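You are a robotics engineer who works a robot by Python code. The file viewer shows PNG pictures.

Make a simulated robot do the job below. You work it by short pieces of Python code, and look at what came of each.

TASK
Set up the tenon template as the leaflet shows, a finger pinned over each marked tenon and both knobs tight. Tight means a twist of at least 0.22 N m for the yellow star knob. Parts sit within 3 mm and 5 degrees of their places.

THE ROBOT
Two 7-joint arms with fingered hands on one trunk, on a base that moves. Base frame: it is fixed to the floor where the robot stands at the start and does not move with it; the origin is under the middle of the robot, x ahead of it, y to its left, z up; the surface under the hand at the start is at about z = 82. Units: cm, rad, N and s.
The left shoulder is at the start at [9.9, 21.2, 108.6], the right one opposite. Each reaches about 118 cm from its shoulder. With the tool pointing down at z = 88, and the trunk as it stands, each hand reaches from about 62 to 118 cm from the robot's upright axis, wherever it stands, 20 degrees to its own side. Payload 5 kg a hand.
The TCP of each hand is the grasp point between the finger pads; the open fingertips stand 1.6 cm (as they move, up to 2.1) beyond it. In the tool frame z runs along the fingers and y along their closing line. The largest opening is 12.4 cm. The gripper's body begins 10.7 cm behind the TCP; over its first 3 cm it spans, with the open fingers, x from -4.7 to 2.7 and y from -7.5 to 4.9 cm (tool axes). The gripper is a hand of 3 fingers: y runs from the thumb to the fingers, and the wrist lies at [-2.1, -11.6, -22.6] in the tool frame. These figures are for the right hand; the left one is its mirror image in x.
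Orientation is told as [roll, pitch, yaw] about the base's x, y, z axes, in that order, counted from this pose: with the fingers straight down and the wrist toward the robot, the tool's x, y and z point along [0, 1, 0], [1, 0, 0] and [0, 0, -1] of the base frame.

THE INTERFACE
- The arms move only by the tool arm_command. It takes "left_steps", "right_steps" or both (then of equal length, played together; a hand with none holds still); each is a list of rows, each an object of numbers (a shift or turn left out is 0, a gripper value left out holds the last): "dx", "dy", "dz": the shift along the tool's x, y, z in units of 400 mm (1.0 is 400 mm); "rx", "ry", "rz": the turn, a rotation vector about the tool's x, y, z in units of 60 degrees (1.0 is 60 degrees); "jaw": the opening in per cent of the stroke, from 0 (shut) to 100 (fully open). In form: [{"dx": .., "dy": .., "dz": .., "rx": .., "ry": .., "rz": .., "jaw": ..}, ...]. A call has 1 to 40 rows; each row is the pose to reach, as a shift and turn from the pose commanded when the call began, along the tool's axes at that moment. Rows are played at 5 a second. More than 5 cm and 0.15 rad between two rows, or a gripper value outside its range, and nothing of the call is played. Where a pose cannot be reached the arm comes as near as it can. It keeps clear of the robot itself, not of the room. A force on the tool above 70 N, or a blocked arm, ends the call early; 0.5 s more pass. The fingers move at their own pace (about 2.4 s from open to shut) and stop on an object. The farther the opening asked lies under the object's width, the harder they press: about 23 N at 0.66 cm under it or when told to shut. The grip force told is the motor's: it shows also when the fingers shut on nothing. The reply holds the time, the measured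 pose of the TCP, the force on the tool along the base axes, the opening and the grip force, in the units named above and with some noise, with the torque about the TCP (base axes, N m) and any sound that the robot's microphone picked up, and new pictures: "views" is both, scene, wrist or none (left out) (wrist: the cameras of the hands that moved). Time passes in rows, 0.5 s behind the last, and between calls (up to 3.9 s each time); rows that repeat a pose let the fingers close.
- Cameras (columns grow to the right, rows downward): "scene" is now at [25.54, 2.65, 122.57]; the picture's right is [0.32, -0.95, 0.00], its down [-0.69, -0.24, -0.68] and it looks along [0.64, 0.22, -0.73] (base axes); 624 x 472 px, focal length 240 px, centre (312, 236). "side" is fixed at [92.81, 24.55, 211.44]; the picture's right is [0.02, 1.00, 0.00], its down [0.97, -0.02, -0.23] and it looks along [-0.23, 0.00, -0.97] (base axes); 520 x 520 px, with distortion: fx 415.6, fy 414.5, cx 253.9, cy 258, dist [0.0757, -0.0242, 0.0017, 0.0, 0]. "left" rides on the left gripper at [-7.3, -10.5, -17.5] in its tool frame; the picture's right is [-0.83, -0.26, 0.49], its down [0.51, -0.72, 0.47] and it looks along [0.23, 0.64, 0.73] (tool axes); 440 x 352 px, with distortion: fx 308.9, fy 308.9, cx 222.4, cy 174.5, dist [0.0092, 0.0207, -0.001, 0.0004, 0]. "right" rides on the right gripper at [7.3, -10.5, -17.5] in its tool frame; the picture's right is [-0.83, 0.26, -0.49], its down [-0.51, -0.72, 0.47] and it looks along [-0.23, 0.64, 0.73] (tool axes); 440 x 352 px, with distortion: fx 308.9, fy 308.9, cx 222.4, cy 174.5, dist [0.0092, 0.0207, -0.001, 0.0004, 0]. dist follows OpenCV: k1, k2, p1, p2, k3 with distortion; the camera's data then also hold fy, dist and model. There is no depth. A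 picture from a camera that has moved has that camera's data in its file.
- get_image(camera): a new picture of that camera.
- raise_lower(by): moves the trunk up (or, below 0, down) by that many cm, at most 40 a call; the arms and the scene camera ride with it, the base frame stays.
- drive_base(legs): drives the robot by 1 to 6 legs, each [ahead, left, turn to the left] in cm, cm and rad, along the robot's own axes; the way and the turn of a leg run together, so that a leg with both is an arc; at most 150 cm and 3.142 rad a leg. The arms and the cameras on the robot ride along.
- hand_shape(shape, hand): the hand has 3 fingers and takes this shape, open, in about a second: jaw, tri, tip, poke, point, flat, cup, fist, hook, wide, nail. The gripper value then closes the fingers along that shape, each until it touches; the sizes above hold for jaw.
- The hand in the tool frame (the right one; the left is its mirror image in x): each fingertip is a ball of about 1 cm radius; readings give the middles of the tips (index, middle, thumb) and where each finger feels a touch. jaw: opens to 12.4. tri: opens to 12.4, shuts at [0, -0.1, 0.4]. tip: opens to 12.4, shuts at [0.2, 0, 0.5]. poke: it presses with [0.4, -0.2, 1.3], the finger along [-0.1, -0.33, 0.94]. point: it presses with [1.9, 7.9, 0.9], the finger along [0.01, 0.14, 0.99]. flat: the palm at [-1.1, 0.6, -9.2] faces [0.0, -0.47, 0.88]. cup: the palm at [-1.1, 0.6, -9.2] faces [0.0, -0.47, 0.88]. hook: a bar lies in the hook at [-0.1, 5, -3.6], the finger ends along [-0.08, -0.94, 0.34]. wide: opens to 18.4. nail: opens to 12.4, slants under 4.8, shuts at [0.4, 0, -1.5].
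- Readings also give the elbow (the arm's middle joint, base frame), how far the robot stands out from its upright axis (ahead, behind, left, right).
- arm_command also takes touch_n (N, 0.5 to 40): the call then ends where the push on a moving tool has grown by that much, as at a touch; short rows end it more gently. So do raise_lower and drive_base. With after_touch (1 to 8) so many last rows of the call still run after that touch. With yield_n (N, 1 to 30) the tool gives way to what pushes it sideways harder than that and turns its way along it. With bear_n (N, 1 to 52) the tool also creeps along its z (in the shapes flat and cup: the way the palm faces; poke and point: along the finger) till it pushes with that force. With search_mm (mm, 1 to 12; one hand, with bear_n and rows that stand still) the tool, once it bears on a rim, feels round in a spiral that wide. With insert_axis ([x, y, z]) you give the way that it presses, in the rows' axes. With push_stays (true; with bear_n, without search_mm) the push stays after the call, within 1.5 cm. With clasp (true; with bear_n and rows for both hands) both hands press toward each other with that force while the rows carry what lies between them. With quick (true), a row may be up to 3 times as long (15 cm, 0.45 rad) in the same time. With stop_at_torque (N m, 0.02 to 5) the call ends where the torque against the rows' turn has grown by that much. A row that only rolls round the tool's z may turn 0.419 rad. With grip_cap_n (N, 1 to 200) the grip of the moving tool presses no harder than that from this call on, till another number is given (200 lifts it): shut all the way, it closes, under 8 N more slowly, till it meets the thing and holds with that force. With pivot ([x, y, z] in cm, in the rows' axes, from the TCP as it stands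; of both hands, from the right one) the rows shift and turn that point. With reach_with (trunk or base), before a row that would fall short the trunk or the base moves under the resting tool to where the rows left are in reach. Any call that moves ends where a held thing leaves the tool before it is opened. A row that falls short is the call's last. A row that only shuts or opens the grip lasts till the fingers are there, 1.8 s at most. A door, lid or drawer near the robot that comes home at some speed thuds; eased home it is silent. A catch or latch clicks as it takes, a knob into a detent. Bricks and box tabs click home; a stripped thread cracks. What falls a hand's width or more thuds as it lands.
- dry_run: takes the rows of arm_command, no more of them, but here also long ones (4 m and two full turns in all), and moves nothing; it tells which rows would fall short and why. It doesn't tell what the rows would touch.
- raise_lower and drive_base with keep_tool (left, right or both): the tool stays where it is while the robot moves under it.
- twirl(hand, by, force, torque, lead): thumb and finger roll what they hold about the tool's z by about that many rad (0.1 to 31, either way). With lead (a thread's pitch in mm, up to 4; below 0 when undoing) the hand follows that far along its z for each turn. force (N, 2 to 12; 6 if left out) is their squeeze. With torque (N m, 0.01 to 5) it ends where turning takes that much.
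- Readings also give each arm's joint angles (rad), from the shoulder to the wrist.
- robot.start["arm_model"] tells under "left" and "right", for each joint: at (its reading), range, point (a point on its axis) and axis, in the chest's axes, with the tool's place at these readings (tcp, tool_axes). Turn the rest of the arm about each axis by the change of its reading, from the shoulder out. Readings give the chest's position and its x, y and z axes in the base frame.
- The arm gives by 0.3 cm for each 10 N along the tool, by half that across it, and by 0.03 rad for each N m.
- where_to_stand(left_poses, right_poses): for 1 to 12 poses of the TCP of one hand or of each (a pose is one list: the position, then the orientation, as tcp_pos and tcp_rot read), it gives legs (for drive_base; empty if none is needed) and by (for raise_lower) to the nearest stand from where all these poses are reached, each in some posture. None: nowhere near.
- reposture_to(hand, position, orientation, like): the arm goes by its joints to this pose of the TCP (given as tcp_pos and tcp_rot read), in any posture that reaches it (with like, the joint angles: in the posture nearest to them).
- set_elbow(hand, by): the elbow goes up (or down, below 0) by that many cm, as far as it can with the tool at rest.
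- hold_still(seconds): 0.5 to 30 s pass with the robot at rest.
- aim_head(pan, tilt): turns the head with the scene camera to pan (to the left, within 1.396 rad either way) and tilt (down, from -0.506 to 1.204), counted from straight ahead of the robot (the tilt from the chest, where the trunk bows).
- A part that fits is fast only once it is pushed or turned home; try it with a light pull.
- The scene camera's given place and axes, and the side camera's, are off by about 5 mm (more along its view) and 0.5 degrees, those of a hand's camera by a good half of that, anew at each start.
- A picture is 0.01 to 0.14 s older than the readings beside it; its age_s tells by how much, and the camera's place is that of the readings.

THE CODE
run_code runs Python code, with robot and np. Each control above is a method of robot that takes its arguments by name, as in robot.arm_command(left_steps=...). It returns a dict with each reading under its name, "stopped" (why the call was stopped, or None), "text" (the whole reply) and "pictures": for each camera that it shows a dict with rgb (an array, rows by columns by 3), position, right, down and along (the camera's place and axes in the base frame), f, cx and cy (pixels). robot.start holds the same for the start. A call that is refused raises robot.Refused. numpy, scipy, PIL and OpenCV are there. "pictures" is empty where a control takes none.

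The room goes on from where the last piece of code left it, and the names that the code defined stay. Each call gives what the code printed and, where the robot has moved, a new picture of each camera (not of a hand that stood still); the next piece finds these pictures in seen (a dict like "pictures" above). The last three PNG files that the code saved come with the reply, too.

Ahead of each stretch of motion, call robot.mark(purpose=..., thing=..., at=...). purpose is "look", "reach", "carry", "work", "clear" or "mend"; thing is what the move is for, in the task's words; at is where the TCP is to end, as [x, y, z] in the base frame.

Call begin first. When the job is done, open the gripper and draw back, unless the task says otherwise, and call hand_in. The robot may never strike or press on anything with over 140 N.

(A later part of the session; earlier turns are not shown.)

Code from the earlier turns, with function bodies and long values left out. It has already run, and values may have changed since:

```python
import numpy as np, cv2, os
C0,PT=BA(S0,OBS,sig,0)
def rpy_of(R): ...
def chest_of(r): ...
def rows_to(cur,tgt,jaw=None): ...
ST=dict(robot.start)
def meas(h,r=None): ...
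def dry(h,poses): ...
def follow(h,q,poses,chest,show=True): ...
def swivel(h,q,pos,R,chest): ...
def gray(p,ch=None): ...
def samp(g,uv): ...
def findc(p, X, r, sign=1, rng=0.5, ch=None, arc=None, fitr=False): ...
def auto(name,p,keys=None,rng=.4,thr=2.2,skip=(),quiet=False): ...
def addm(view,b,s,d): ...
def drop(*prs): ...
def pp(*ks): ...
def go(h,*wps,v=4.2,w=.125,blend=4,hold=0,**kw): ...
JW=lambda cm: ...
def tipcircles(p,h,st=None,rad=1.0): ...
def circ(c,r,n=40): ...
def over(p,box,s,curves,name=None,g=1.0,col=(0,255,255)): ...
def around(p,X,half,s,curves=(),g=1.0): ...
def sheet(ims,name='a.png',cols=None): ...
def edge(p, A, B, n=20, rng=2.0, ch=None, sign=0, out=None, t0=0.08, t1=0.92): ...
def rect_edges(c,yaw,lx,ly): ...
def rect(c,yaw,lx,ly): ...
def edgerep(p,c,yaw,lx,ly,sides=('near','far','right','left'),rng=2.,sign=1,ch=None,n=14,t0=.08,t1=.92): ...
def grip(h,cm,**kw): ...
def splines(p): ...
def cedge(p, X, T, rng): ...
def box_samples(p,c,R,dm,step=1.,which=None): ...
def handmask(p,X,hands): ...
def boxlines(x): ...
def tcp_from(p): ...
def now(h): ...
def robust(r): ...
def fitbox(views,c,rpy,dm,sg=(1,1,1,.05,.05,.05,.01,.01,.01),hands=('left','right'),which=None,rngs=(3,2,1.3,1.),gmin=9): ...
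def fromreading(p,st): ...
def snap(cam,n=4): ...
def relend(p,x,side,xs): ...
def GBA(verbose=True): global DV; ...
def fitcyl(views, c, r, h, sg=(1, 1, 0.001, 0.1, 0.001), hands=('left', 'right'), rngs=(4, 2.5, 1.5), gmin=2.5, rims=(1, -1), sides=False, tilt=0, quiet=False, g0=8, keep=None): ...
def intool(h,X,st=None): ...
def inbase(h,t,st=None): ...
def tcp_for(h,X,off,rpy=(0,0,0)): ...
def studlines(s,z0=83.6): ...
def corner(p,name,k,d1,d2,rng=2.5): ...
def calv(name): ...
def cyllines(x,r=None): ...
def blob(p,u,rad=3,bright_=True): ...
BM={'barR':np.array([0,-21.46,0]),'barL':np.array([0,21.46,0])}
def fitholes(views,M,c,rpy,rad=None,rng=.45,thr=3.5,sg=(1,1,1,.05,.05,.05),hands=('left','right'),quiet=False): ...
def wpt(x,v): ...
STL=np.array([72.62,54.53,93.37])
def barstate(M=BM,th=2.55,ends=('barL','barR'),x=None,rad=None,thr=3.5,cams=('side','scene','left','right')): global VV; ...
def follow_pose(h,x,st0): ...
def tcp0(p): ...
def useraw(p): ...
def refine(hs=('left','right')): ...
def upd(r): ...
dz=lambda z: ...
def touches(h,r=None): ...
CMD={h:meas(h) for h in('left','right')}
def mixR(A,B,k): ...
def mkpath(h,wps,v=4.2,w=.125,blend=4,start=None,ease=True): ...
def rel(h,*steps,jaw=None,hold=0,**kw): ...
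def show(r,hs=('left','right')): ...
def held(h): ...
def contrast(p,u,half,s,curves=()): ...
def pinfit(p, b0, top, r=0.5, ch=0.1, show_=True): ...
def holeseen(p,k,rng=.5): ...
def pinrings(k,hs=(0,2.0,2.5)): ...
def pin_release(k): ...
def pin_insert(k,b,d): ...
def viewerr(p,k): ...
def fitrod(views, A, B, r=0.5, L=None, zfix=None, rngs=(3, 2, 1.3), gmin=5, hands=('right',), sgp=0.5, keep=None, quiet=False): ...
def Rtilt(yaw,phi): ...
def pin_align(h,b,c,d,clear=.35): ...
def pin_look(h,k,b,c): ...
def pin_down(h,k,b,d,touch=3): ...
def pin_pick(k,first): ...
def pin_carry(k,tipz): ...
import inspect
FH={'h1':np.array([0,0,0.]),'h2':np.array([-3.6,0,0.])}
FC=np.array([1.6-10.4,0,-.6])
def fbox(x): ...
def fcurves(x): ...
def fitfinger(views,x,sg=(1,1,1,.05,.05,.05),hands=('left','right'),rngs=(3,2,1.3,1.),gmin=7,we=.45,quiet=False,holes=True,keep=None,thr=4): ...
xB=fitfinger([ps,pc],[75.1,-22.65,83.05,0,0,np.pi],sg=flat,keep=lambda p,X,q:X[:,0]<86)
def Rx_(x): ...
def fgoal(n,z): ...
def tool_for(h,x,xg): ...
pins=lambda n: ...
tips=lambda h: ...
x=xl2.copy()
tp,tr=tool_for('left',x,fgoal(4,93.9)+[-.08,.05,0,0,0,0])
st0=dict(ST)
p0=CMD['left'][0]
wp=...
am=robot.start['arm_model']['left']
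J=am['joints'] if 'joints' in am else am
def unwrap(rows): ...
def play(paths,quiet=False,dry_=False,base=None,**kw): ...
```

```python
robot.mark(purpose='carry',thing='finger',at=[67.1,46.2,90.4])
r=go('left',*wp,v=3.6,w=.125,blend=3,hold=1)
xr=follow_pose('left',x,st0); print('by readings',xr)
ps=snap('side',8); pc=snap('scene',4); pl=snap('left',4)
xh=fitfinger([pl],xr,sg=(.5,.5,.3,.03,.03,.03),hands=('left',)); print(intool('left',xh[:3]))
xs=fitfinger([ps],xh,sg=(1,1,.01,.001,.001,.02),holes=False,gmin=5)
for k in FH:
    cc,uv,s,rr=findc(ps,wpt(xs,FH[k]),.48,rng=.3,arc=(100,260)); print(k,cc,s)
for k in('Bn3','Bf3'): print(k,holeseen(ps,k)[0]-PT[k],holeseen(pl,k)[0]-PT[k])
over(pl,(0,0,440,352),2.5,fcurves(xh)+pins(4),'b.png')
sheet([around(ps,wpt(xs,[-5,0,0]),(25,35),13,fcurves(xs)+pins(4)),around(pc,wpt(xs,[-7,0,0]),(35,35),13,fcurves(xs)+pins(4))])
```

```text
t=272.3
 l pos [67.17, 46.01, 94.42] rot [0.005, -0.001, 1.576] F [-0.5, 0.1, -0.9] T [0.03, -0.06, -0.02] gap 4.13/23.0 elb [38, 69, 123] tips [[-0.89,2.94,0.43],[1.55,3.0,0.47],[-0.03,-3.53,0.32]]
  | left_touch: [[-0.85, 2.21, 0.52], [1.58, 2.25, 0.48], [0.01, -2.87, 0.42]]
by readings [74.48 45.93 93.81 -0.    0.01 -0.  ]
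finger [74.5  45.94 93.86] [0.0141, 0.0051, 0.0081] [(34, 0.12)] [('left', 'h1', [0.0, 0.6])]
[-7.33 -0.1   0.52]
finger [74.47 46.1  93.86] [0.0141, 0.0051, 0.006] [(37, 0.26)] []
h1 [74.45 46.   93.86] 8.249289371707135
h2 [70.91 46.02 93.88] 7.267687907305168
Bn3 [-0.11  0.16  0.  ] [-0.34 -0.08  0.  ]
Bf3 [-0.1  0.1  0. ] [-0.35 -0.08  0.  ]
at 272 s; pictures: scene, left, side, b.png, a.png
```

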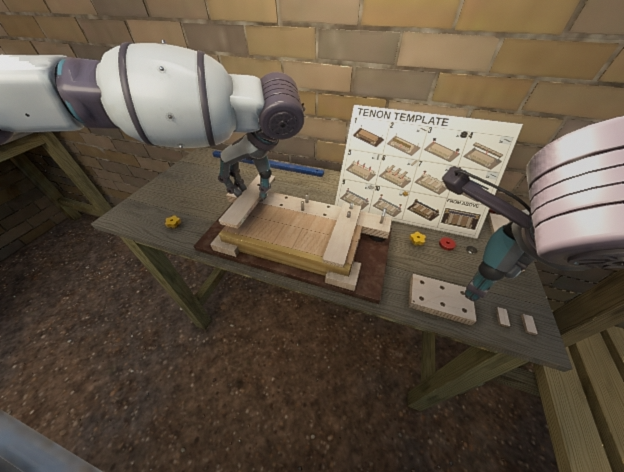

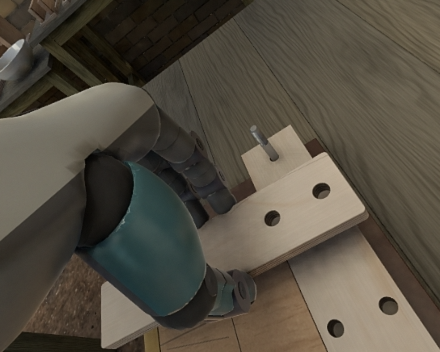

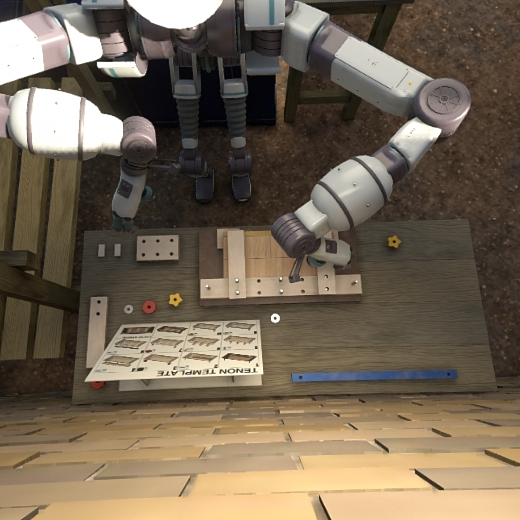

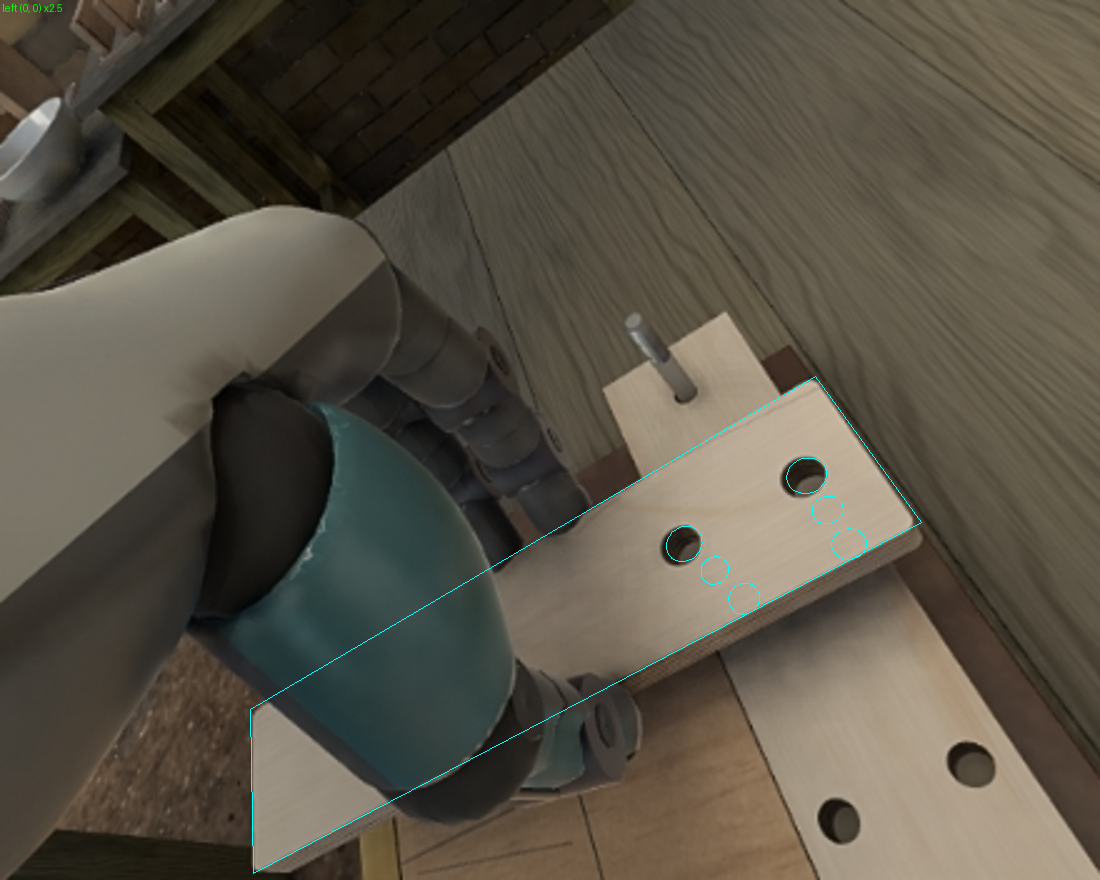

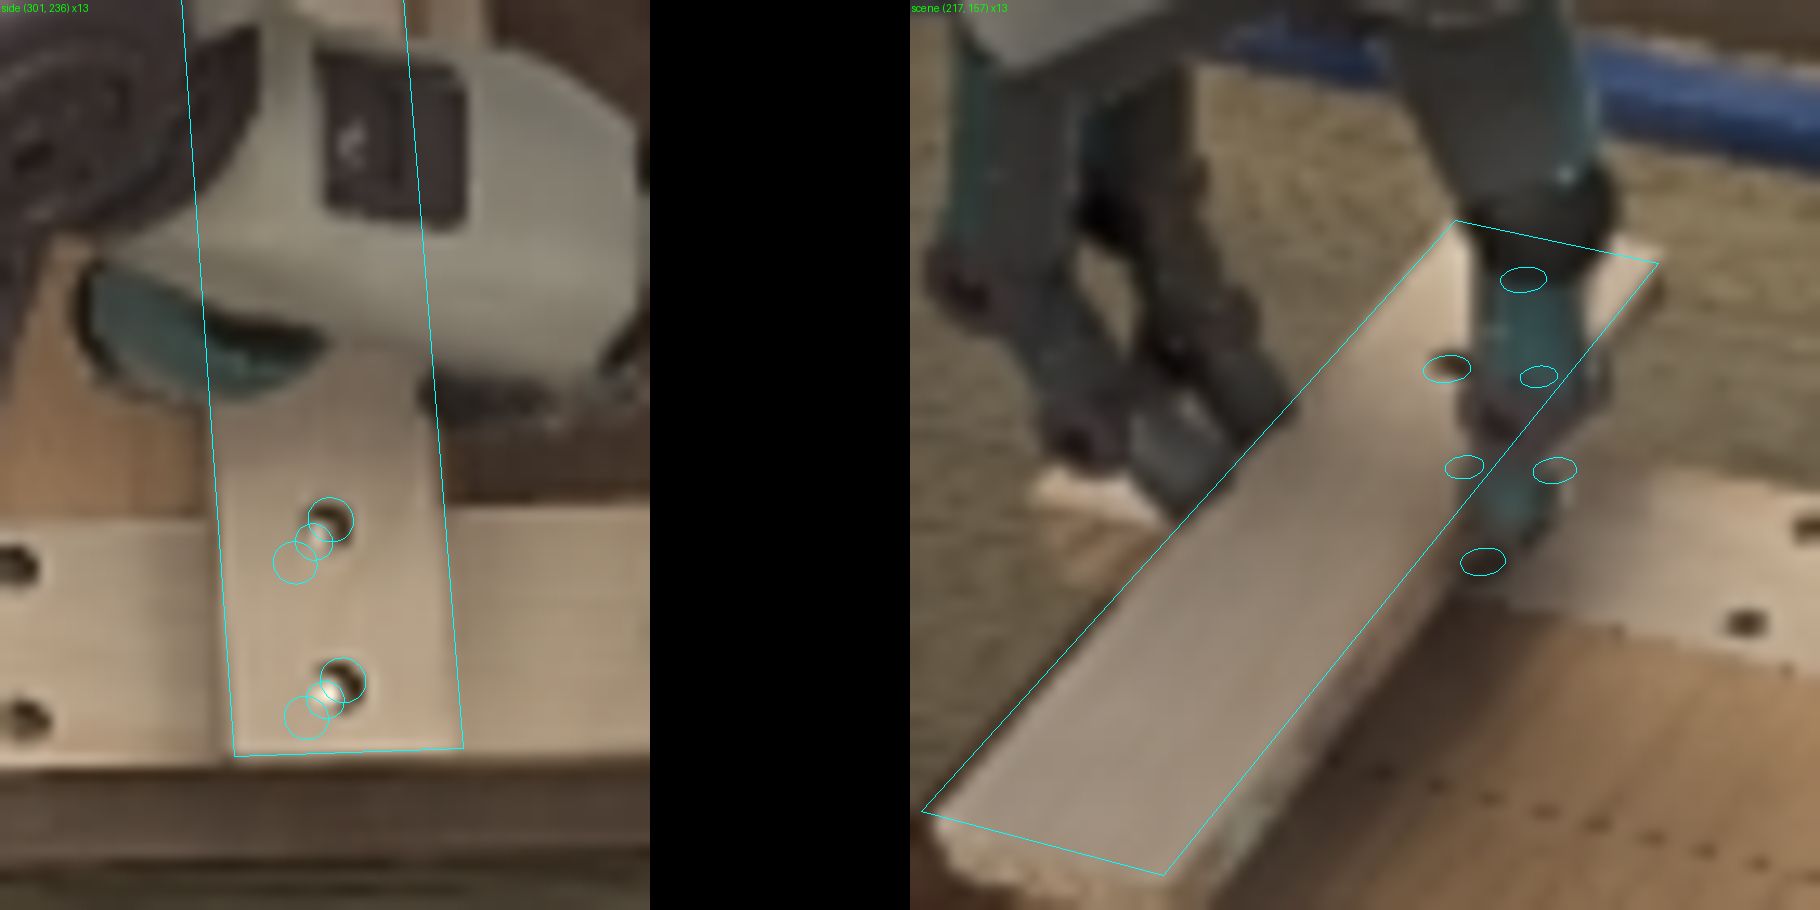

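```python
print(BM.keys(), {k:np.round(v,2).tolist() for k,v in BM.items()})
xb=fitbox([pl],[72.4,33.0,87.45],[0,0,0.004],[5.7,48.0,2.55],sg=(1,1,.3,.01,.01,.02,.001,.001,.001),hands=('left',),which=lambda c,q,a:q[2]>0 and (q[1]>.86 or .1<q[1]<.36))
cc,uv,s,_=findc(pl,[STL[0]-.3,STL[1]-.1,88.72],.45,rng=.4,arc=(200,340)); print('stud hole',cc-STL,s)
xx=fitcyl([pl],STL+[-.3,-.1,0],.4,4.65,sg=(.5,.5,.2,.001,.001),hands=(),sides=True,rngs=(3,2,1.5)); print(xx[:3]-STL)
sheet([around(pl,STL-[0,0,2.5],(40,40),10,[circ(xx[:3],.4),circ(xx[:3]-[0,0,4.65],.4)]+boxlines(xb)[:1]),over(pl,(250,160,440,352),4.2,fcurves(xh)+boxlines(xb)[:1]+[circ(holeseen(pl,k)[0],.5) for k in('Bn3','Bf3')])])
```

```text
dict_keys(['barR', 'barL', 'bn0', 'bf0', 'bn1', 'bf1', 'bn2', 'bf2', 'bn3', 'bf3', 'bn4', 'bf4']) {'barR': [0.0, -21.46, 0.0], 'barL': [0.0, 21.46, 0.0], 'bn0': [-1.8, -12.98, 0.0], 'bf0': [1.8, -12.98, 0.0], 'bn1': [-1.8, -6.49, 0.0], 'bf1': [1.8, -6.49, 0.0], 'bn2': [-1.8, 0.0, 0.0], 'bf2': [1.8, 0.0, 0.0], 'bn3': [-1.8, 6.49, 0.0], 'bf3': [1.8, 6.49, 0.0], 'bn4': [-1.8, 12.98, 0.0], 'bf4': [1.8, 12.98, 0.0]}
box c [72.44 32.79 87.65] rpy [0.0018, 0.0004, 0.0054] dim [ 5.7  48.    2.55] [(9, 0.04)]
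stud hole [-0.32 -0.03 -4.65] 6.2844232410680405
cyl [72.37 54.45 93.4 ] r 0.400 h 4.65 tilt [-0.0, 0.0] [(76, 0.15)]
[-0.25 -0.08  0.03]
at 272 s; pictures: a.png
```

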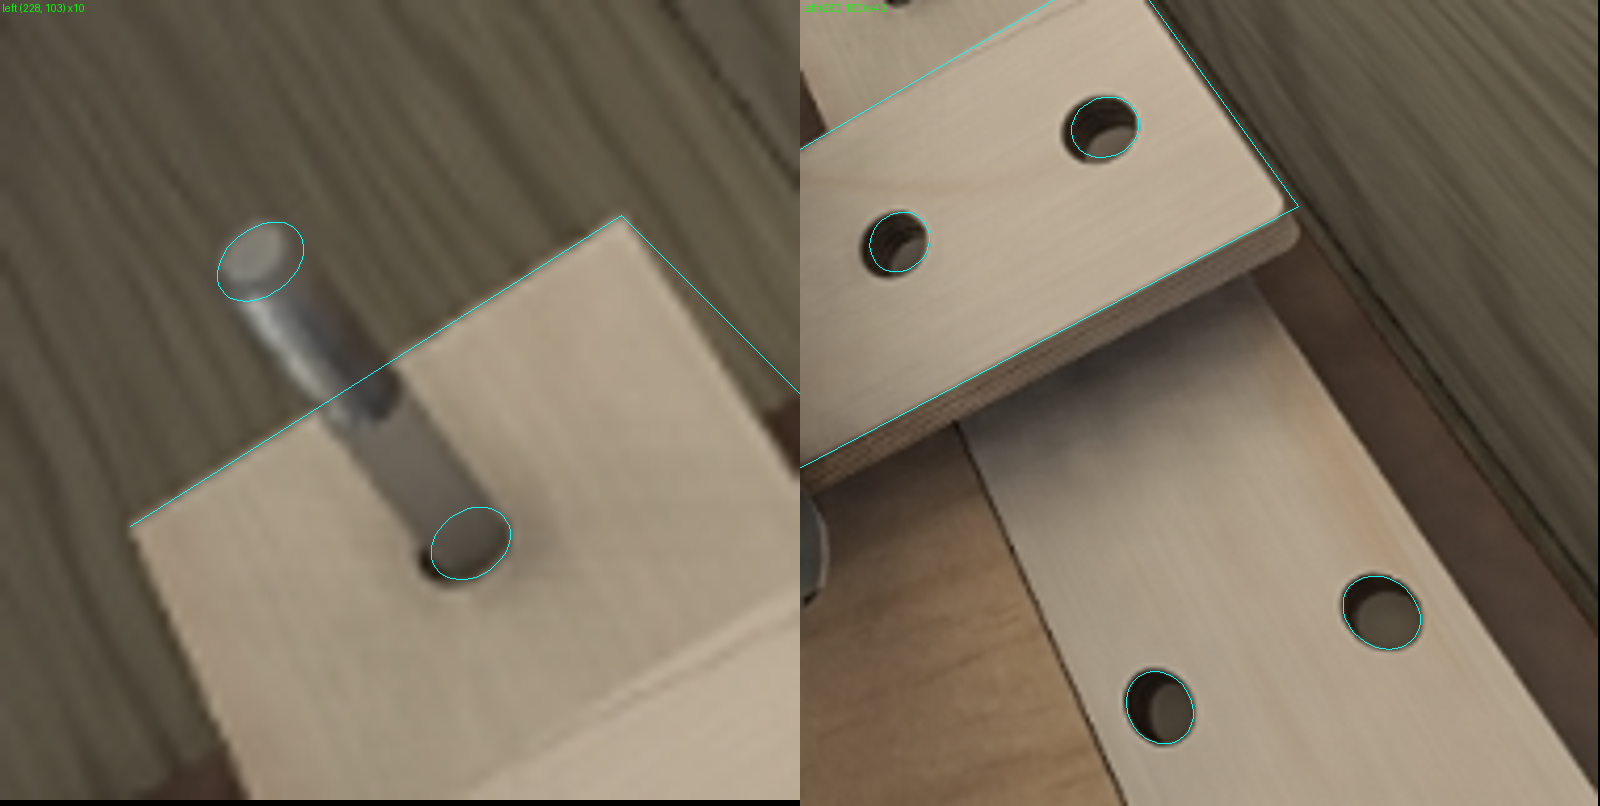

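```python
robot.mark(purpose='work',thing='finger',at=[67.0,46.2,90.4])
a=np.array([-.19,.16,0]); st1=dict(ST); x=xs.copy()
r=rel('left',*[a+[0,0,-z] for z in (.3,.7,1.0,1.3,1.55,1.8,2.0)],touch_n=2.2)
xr=follow_pose('left',x,st1); print('by readings',xr)
ps=snap('side',8); pl2=snap('left',4)
sheet([around(ps,wpt(xr,[-1.8,0,0]),(16,20),20,fcurves(xr)+pins(4)),over(pl2,(200,120,400,320),4)])
```

```text
t=274.1
 l pos [66.89, 46.22, 92.42] rot [0.005, 0.0, 1.576] F [-0.1, -1.1, -0.4] T [-0.03, -0.03, -0.04] gap 4.12/23.1 elb [38, 69, 126] tips [[-0.88,2.78,0.49],[1.54,2.97,0.54],[-0.03,-3.53,0.32]]
  | left_touch: [[-0.88, 2.21, 0.46], [1.46, 2.21, 0.55], [0.01, -2.85, 0.51]]
by readings [74.18 46.32 91.86  0.01  0.01  0.01]
Traceback (most recent call last):
  File "code121", line 6, in <module>
    sheet([around(ps,wpt(xr,[-1.8,0,0]),(16,20),20,fcurves(xr)+pins(4)),over(pl2,(200,120,400,320),4)])
                                                                        ~~~~^^^^^^^^^^^^^^^^^^^^^^^^^
TypeError: over() missing 1 required positional argument: 'curves'
at 274 s; pictures: scene, left, side
```

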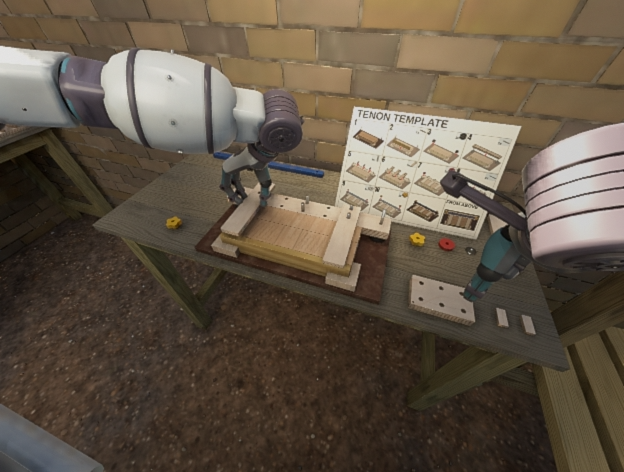

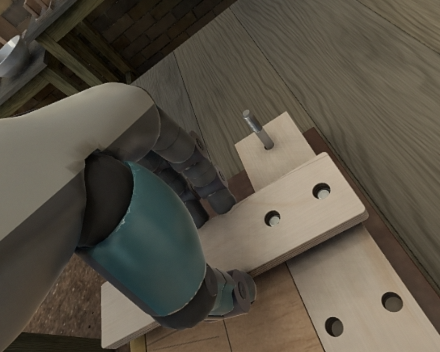

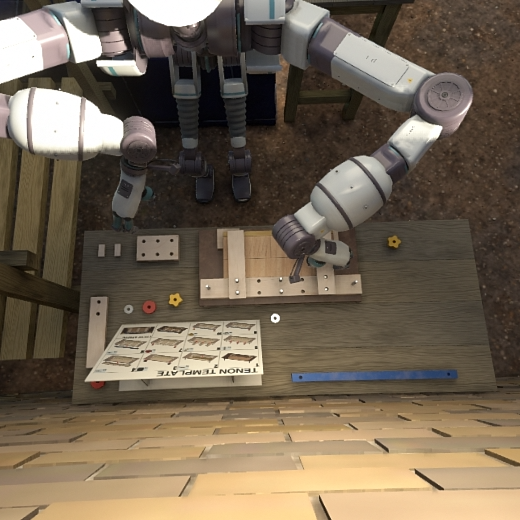

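```python
st1=dict(ST); x=xr.copy()
r=rel('left',*[[.02,0,-z] for z in (.4,.9,1.3,1.6,1.85,2.05,2.25)],touch_n=4)
xr=follow_pose('left',x,st1); print('by readings',xr)
ps=snap('side',6); pl2=snap('left',4); pc=snap('scene',4)
xs=fitfinger([ps],np.r_[74.4,46.25,89.92,0,0,0.005],sg=(1,1,.01,.001,.001,.03),holes=False,gmin=5)
sheet([around(pc,wpt(xs,[-12,0,0]),(30,30),12,fcurves(xs)),over(pl2,(200,120,400,320),3.6,[])])
```

```text
t=276.4 STOP: stopped in row 7 (left hand): the force on the tool changed by as much
 l pos [66.9, 46.23, 90.51] rot [0.007, 0.001, 1.575] F [0.3, 0.2, 0.7] T [-0.05, 0.06, 0.03] gap 4.12/23.5 elb [38, 68, 124] tips [[-0.86,2.83,0.55],[1.43,2.92,0.53],[-0.03,-3.53,0.32]]
  | left_touch: [[-0.81, 2.21, 0.48], [1.43, 2.18, 0.45], [0.01, -2.79, 0.5]]
by readings [74.2  46.33 89.94  0.01  0.01  0.01]
finger [74.26 46.18 89.92] [0.0, 0.0, -0.0036] [(38, 0.29)] []
at 276 s; pictures: scene, left, side, a.png
```

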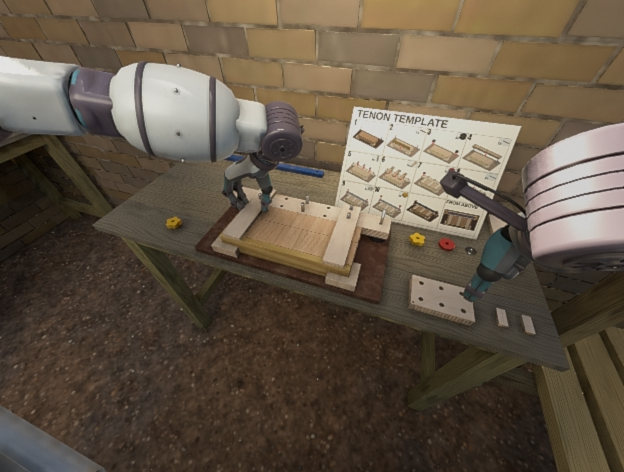

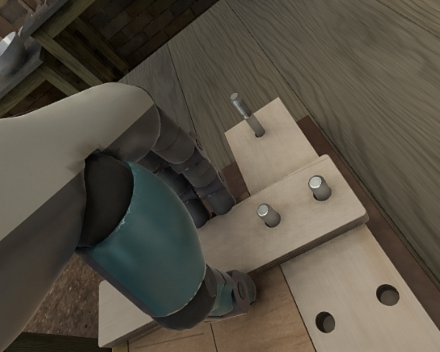

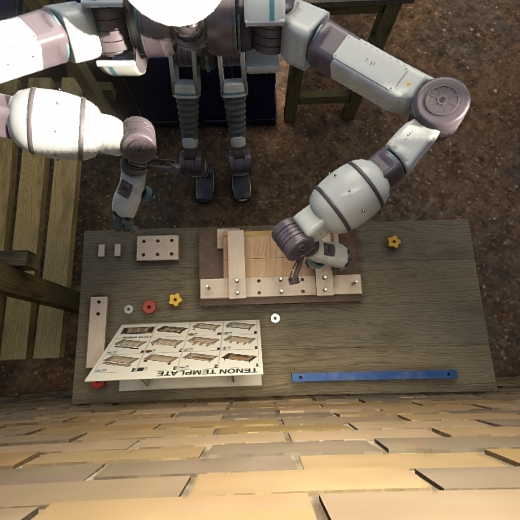

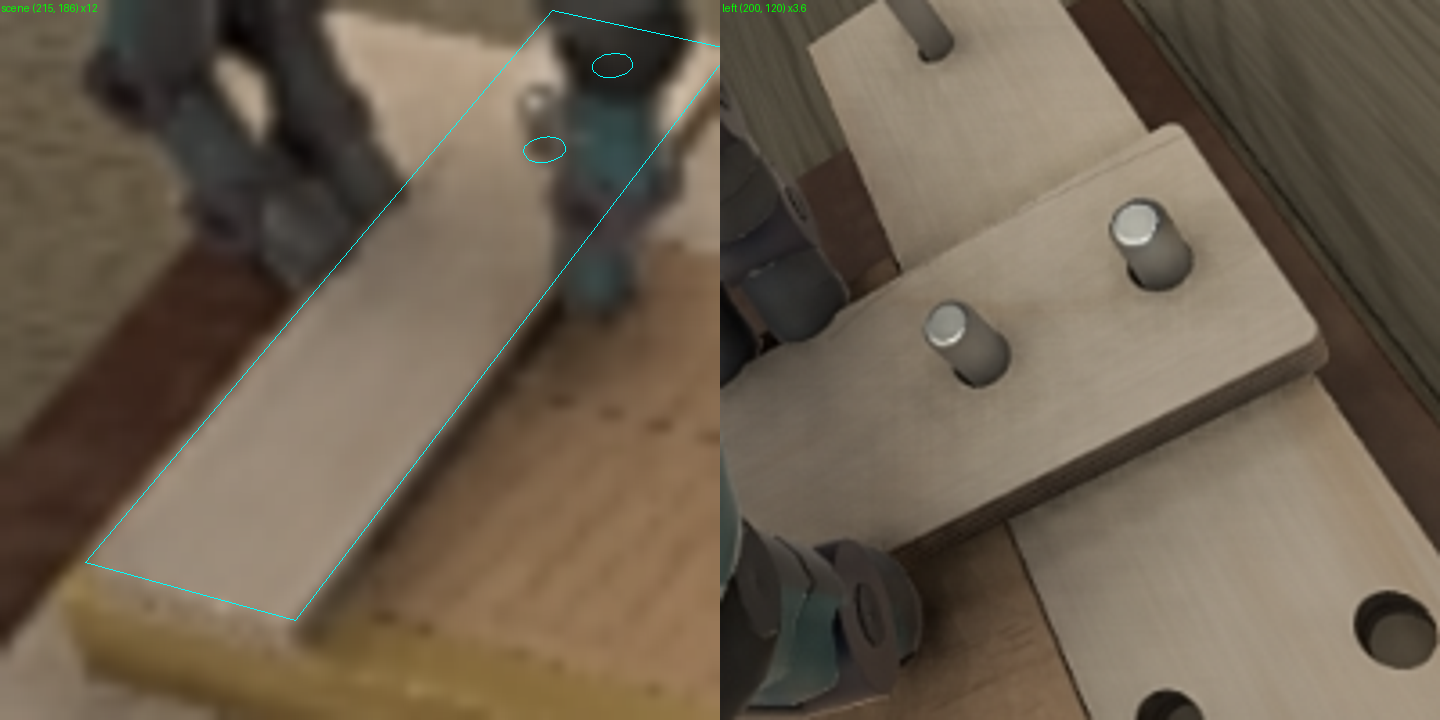

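```python
yB=xB[5]-1.5*np.pi; gB=wpt(xB,[-5.8,0,0]); tB=tcp_for('left',[gB[0],gB[1],83.5],[0,-.1,0],[0,0,yB]); print(tB,yB)
pos,R=CMD['left']; e0=rpy_of(R)
wp=[([pos[0]+.13,pos[1],97.5],e0),([75,16,101],[0,0,-.1]),([78,-19,98],[0,0,-1.5]),([tB[0],tB[1],91],[0,0,yB]),([tB[0],tB[1],86],[0,0,yB])]
print(go('left',*wp,dry_=True,v=4.2,w=.135,blend=3),len(mkpath('left',wp,4.2,.135,3)))
q=follow('left',ST['left_joint angles'],[np.r_[a[0],a[1]] for a in wp],chest_of(ST))
print(ST['right_elbow'],meas('right')[0])
```

```text
[ 80.8  -22.71  83.5 ] -1.570096403597888
every row is in reach 30
l [67.03 46.23 97.5   0.01  0.    1.58] err 0.0 q [ 2.41  0.95 -1.94  1.96  1.33 -1.94  2.51] elb [ 37.  69. 127.] wr [ 65.  35. 120.]
l [ 75.   16.  101.    0.    0.   -0.1] err 0.0 q [ 2.41  0.69 -1.84  1.96  1.13 -1.18  1.31] elb [ 46.  59. 130.] wr [ 64.  19. 124.]
l [ 78.  -19.   98.    0.    0.   -1.5] err 0.0 q [ 2.12  0.05 -1.57  1.15  1.87 -0.99 -0.49] elb [ 56.  30. 120.] wr [ 79.  -7. 121.]
l [ 80.8  -22.71  91.     0.     0.    -1.57] err 0.0 q [ 2.02 -0.1  -1.55  0.88  1.9  -1.02 -0.72] elb [ 55.  23. 115.] wr [ 83. -11. 114.]
l [ 80.8  -22.71  86.     0.     0.    -1.57] err 0.0 q [ 1.97 -0.11 -1.57  0.85  1.89 -0.98 -0.76] elb [ 55.  23. 113.] wr [ 83. -11. 109.]
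[38.56, -42.45, 138.39] [53.05 -6.14 99.71]
at 276 s; pictures: scene, side
```

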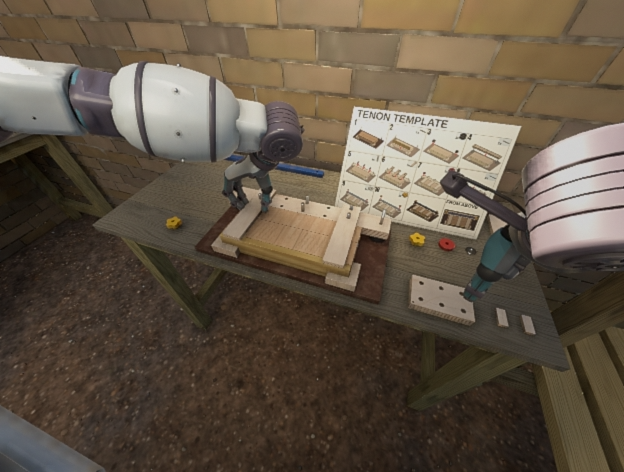

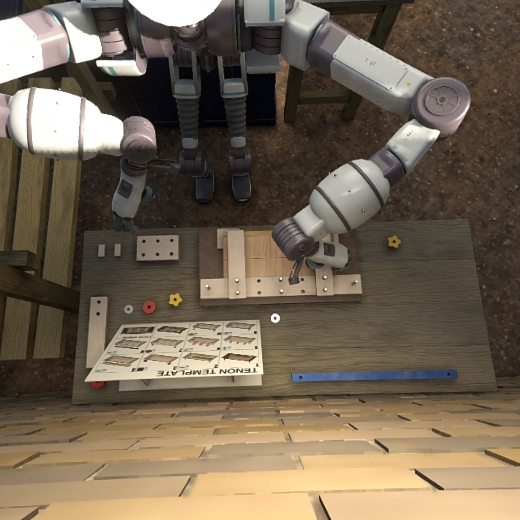

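```python
robot.mark(purpose='clear',thing='finger',at=[67.0,46.2,97.5])
p1=pos+[.13,0,0]
r=play({'left':[(p1,R,None),(p1,R,JW(6.6)),(p1,R,JW(6.6)),(p1,R,JW(6.6))]},quiet=True); show(r,('left',))
robot.mark(purpose='reach',thing='finger',at=tB.round(1).tolist())
r=go('left',*wp,v=4.2,w=.135,blend=3,hold=1)
ps=snap('side',6); pc=snap('scene',4); pl=snap('left',4)
xl=fitfinger([pl],xB,sg=(1,1,.1,.001,.001,.02),hands=('left',)); print(intool('left',wpt(xl,[-5.8,0,0])))
F4=fitfinger([ps],np.r_[74.4,46.25,89.92,0,0,0.005],sg=(1,1,.01,.001,.001,.03),holes=False,gmin=5); print(wpt(F4,FC)-wpt(fgoal(4,89.92),FC))
over(pl,(0,0,440,352),2.5,fcurves(xl)+tips('left'),'b.png')
sheet([around(ps,wpt(F4,[-8,0,0]),(30,45),10,fcurves(F4))])
```

```text
t=278.2
 l pos [67.14, 46.37, 90.46] rot [0.006, -0.001, 1.575] F [0.9, 0.2, -0.1] T [0.0, -0.02, 0.0] gap 6.6/0.2 elb [38, 68, 124] tips [[-0.82,4.36,0.52],[1.52,4.35,0.46],[0.01,-4.39,0.38]]
  | left_mean force: [0.0, 0.1, 0.08]
t=284.8
 l pos [81.14, -22.44, 85.58] rot [0.004, 0.01, -1.564] F [0.1, 0.3, -0.3] T [0.0, 0.01, 0.0] gap 6.6/0.0 elb [55, 23, 112] tips [[-0.76,4.18,0.48],[1.52,4.35,0.46],[0.01,-4.39,0.38]]
finger [ 75.13 -22.92  83.06] [0.0001, 0.0, 3.1473] [(36, 0.18)] [('left', 'h1', [-1.4, -0.0])]
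[-0.22  0.46  2.52]
finger [74.37 46.23 89.92] [0.0, 0.0, -0.0054] [(77, 0.21)] []
[-0.12  0.16 -0.  ]
at 285 s; pictures: scene, left, side, b.png, a.png
```

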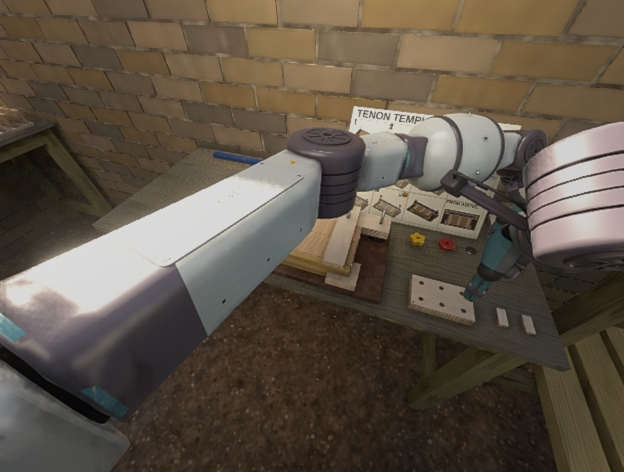

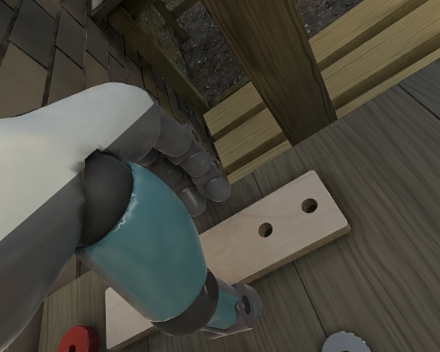

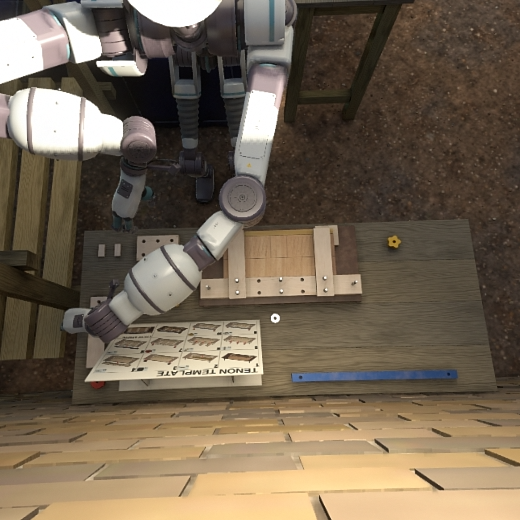

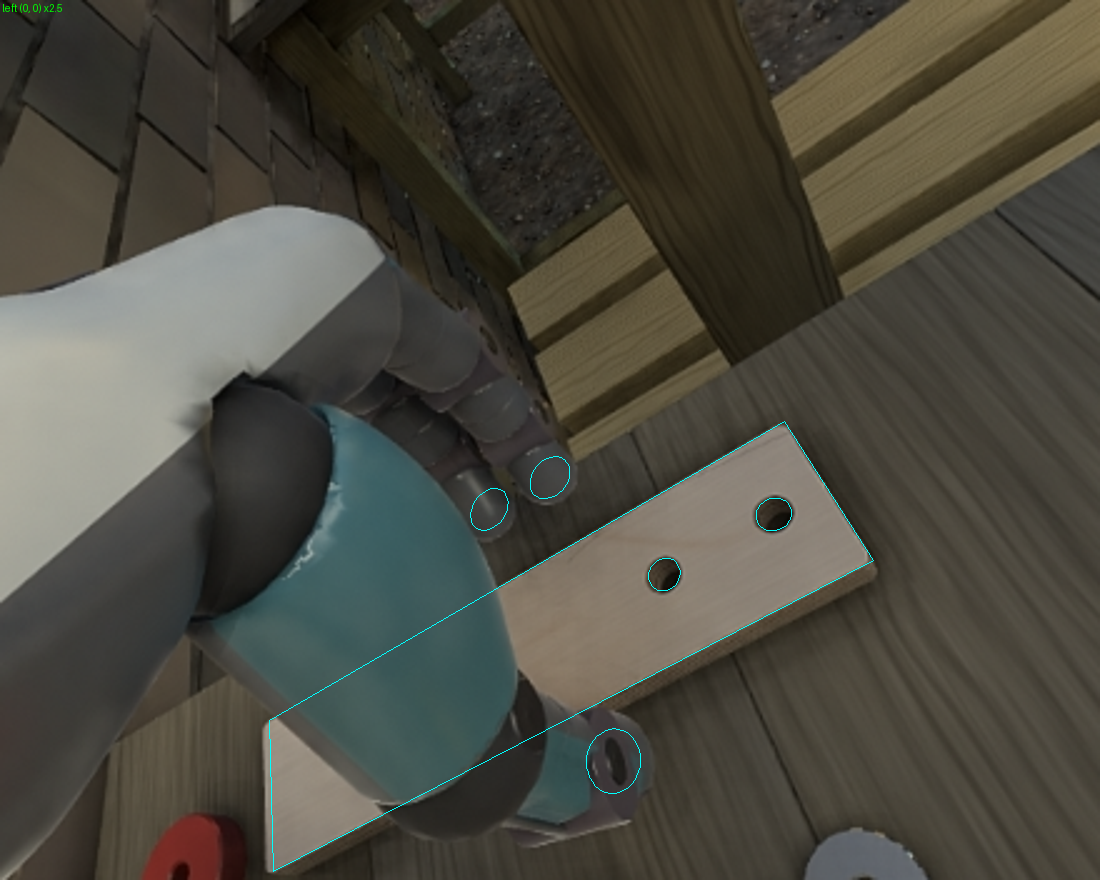

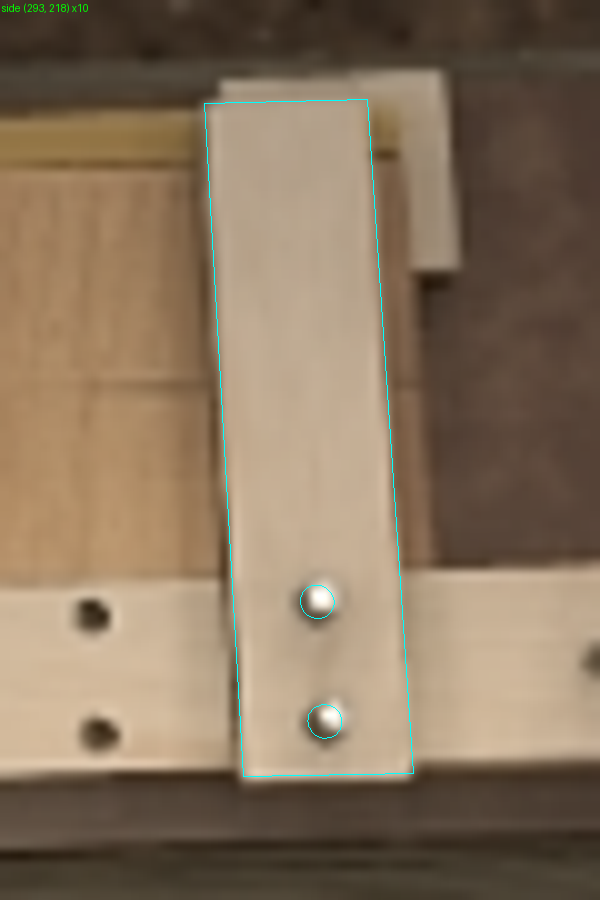

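```python
a=meas('left')[1]@np.array([0,.5,0])
r=rel('left',*[a*k+[0,0,-z] for k,z in ((.8,.4),(1,.9),(1,1.3),(1,1.6),(1,1.85),(1,2.05),(1,2.25),(1,2.45))],touch_n=3)
if r['stopped'] and meas('left')[0][2]<83.8:
    r=rel('left',(0,0,-.1),jaw=0,hold=4,grip_cap_n=200)
pl=snap('left',4); xl2=fitfinger([pl],xl,sg=(1,1,.1,.001,.001,.02),hands=('left',)); print(intool('left',xl2[:3]))
over(pl,(0,0,440,352),2.5,fcurves(xl2)+tips('left'),'b.png')
```

```text
t=287.0 STOP: stopped in row 8 (left hand): the force on the tool changed by as much
 l pos [81.14, -22.92, 83.64] rot [0.003, 0.008, -1.564] F [-0.4, -0.9, 0.5] T [-0.05, 0.02, 0.0] gap 6.6/0.1 elb [55, 22, 111] tips [[-0.86,4.31,0.51],[1.52,4.35,0.46],[0.01,-4.39,0.38]]
  | left_touch: [[-1.41, 4.55, 1.54], -, -]
t=288.4
 l pos [81.14, -22.99, 83.68] rot [0.002, 0.005, -1.564] F [-0.3, -1.1, 2.9] T [-0.1, 0.0, 0.01] gap 4.54/20.4 elb [55, 22, 111] tips [[-0.91,3.06,0.58],[1.5,3.16,0.54],[0.04,-3.74,0.46]]
  | left_mean force: [0.12, -0.88, 2.73] | left_touch: [[-1.29, 3.02, 1.39], [1.55, 2.17, 0.54], [0.0, -2.82, 0.39]]
finger [ 75.22 -22.92  83.05] [0.0001, 0.0001, 3.1481] [(32, 0.23)] [('left', 'h1', [-1.2, -0.6])]
[-5.92 -0.11  0.62]
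at 288 s; pictures: scene, left, side, b.png
```

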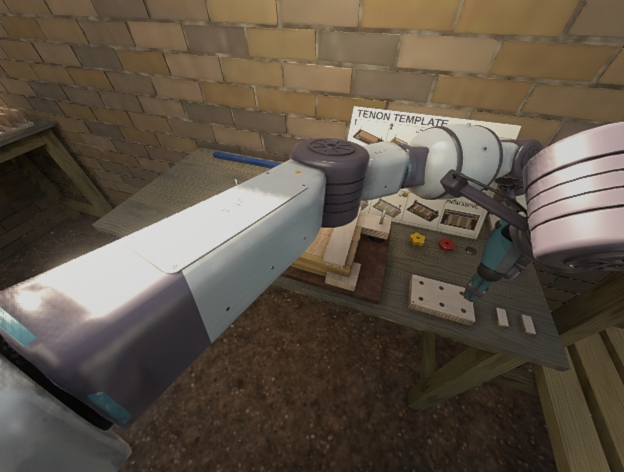

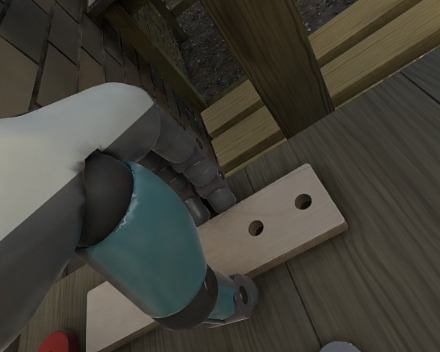

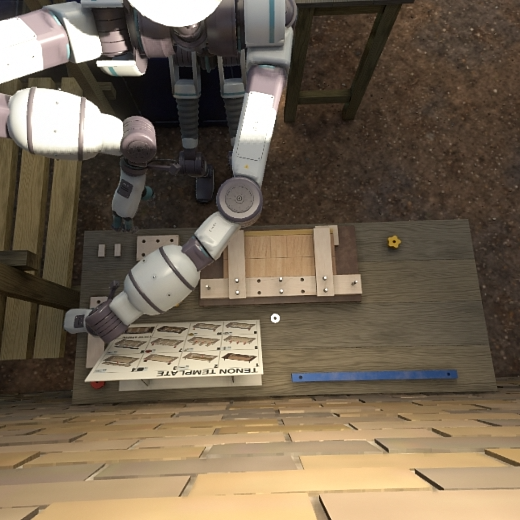

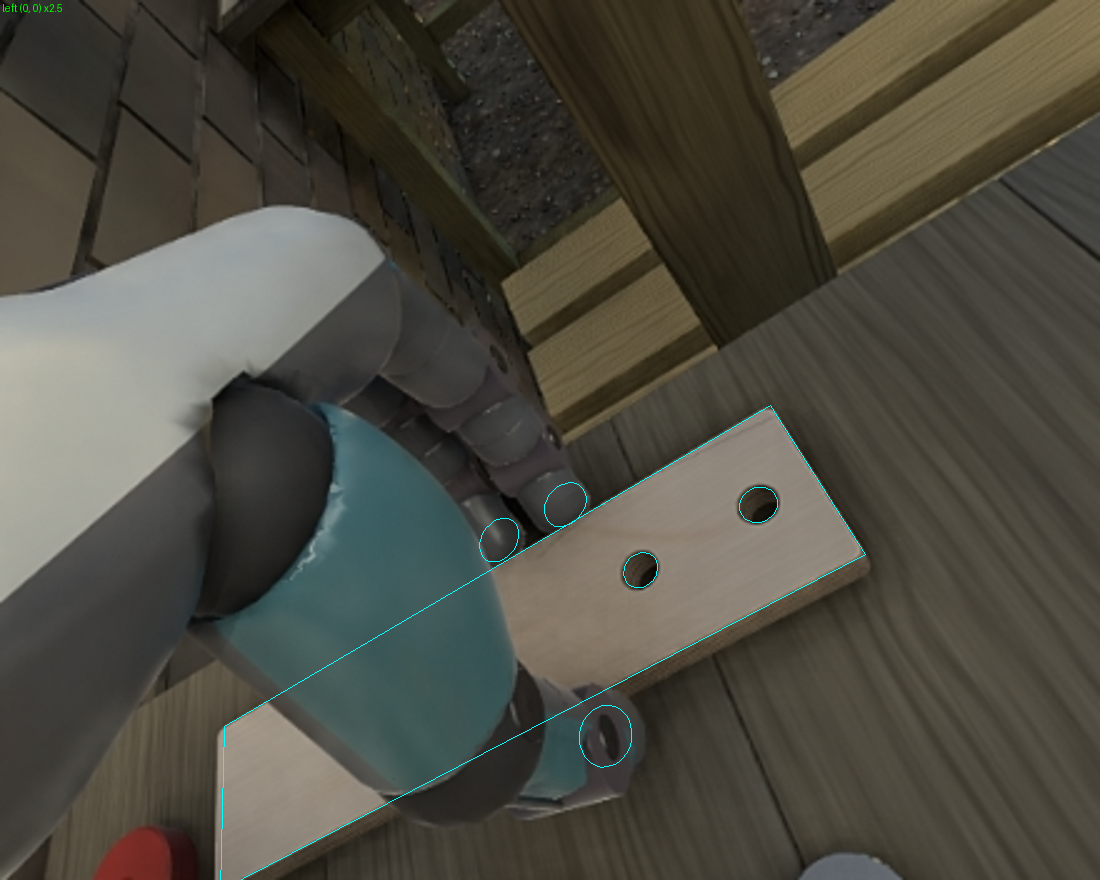

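```python
robot.mark(purpose='carry',thing='finger',at=[68.5,33.2,90.4])
r=rel('left',(0,0,.4),(0,0,1.3),(0,0,2.5))
pl=snap('left',4); x=fitfinger([pl],xl2+[0,0,2.45,0,0,0],sg=(.3,.3,.3,.02,.03,.02),hands=('left',)); print(intool('left',x[:3]))
over(pl,(0,0,440,352),2.5,fcurves(x)+tips('left'),'b.png')
```

```text
t=289.4
 l pos [81.17, -22.88, 86.02] rot [0.003, 0.009, -1.564] F [0.4, 0.3, -1.7] T [0.0, 0.04, 0.02] gap 4.13/23.1 elb [55, 22, 112] tips [[-0.79,2.94,0.45],[1.61,3.04,0.51],[0.01,-3.55,0.26]]
  | left_touch: [[-0.83, 2.31, 0.47], [1.56, 2.37, 0.53], [0.02, -2.67, 0.47]]
finger [ 75.26 -22.96  85.35] [0.0075, 0.0026, 3.1403] [(29, 0.53)] [('left', 'h1', [-0.2, -0.1])]
[-5.91  0.05  0.65]
at 289 s; pictures: scene, left, side, b.png
```

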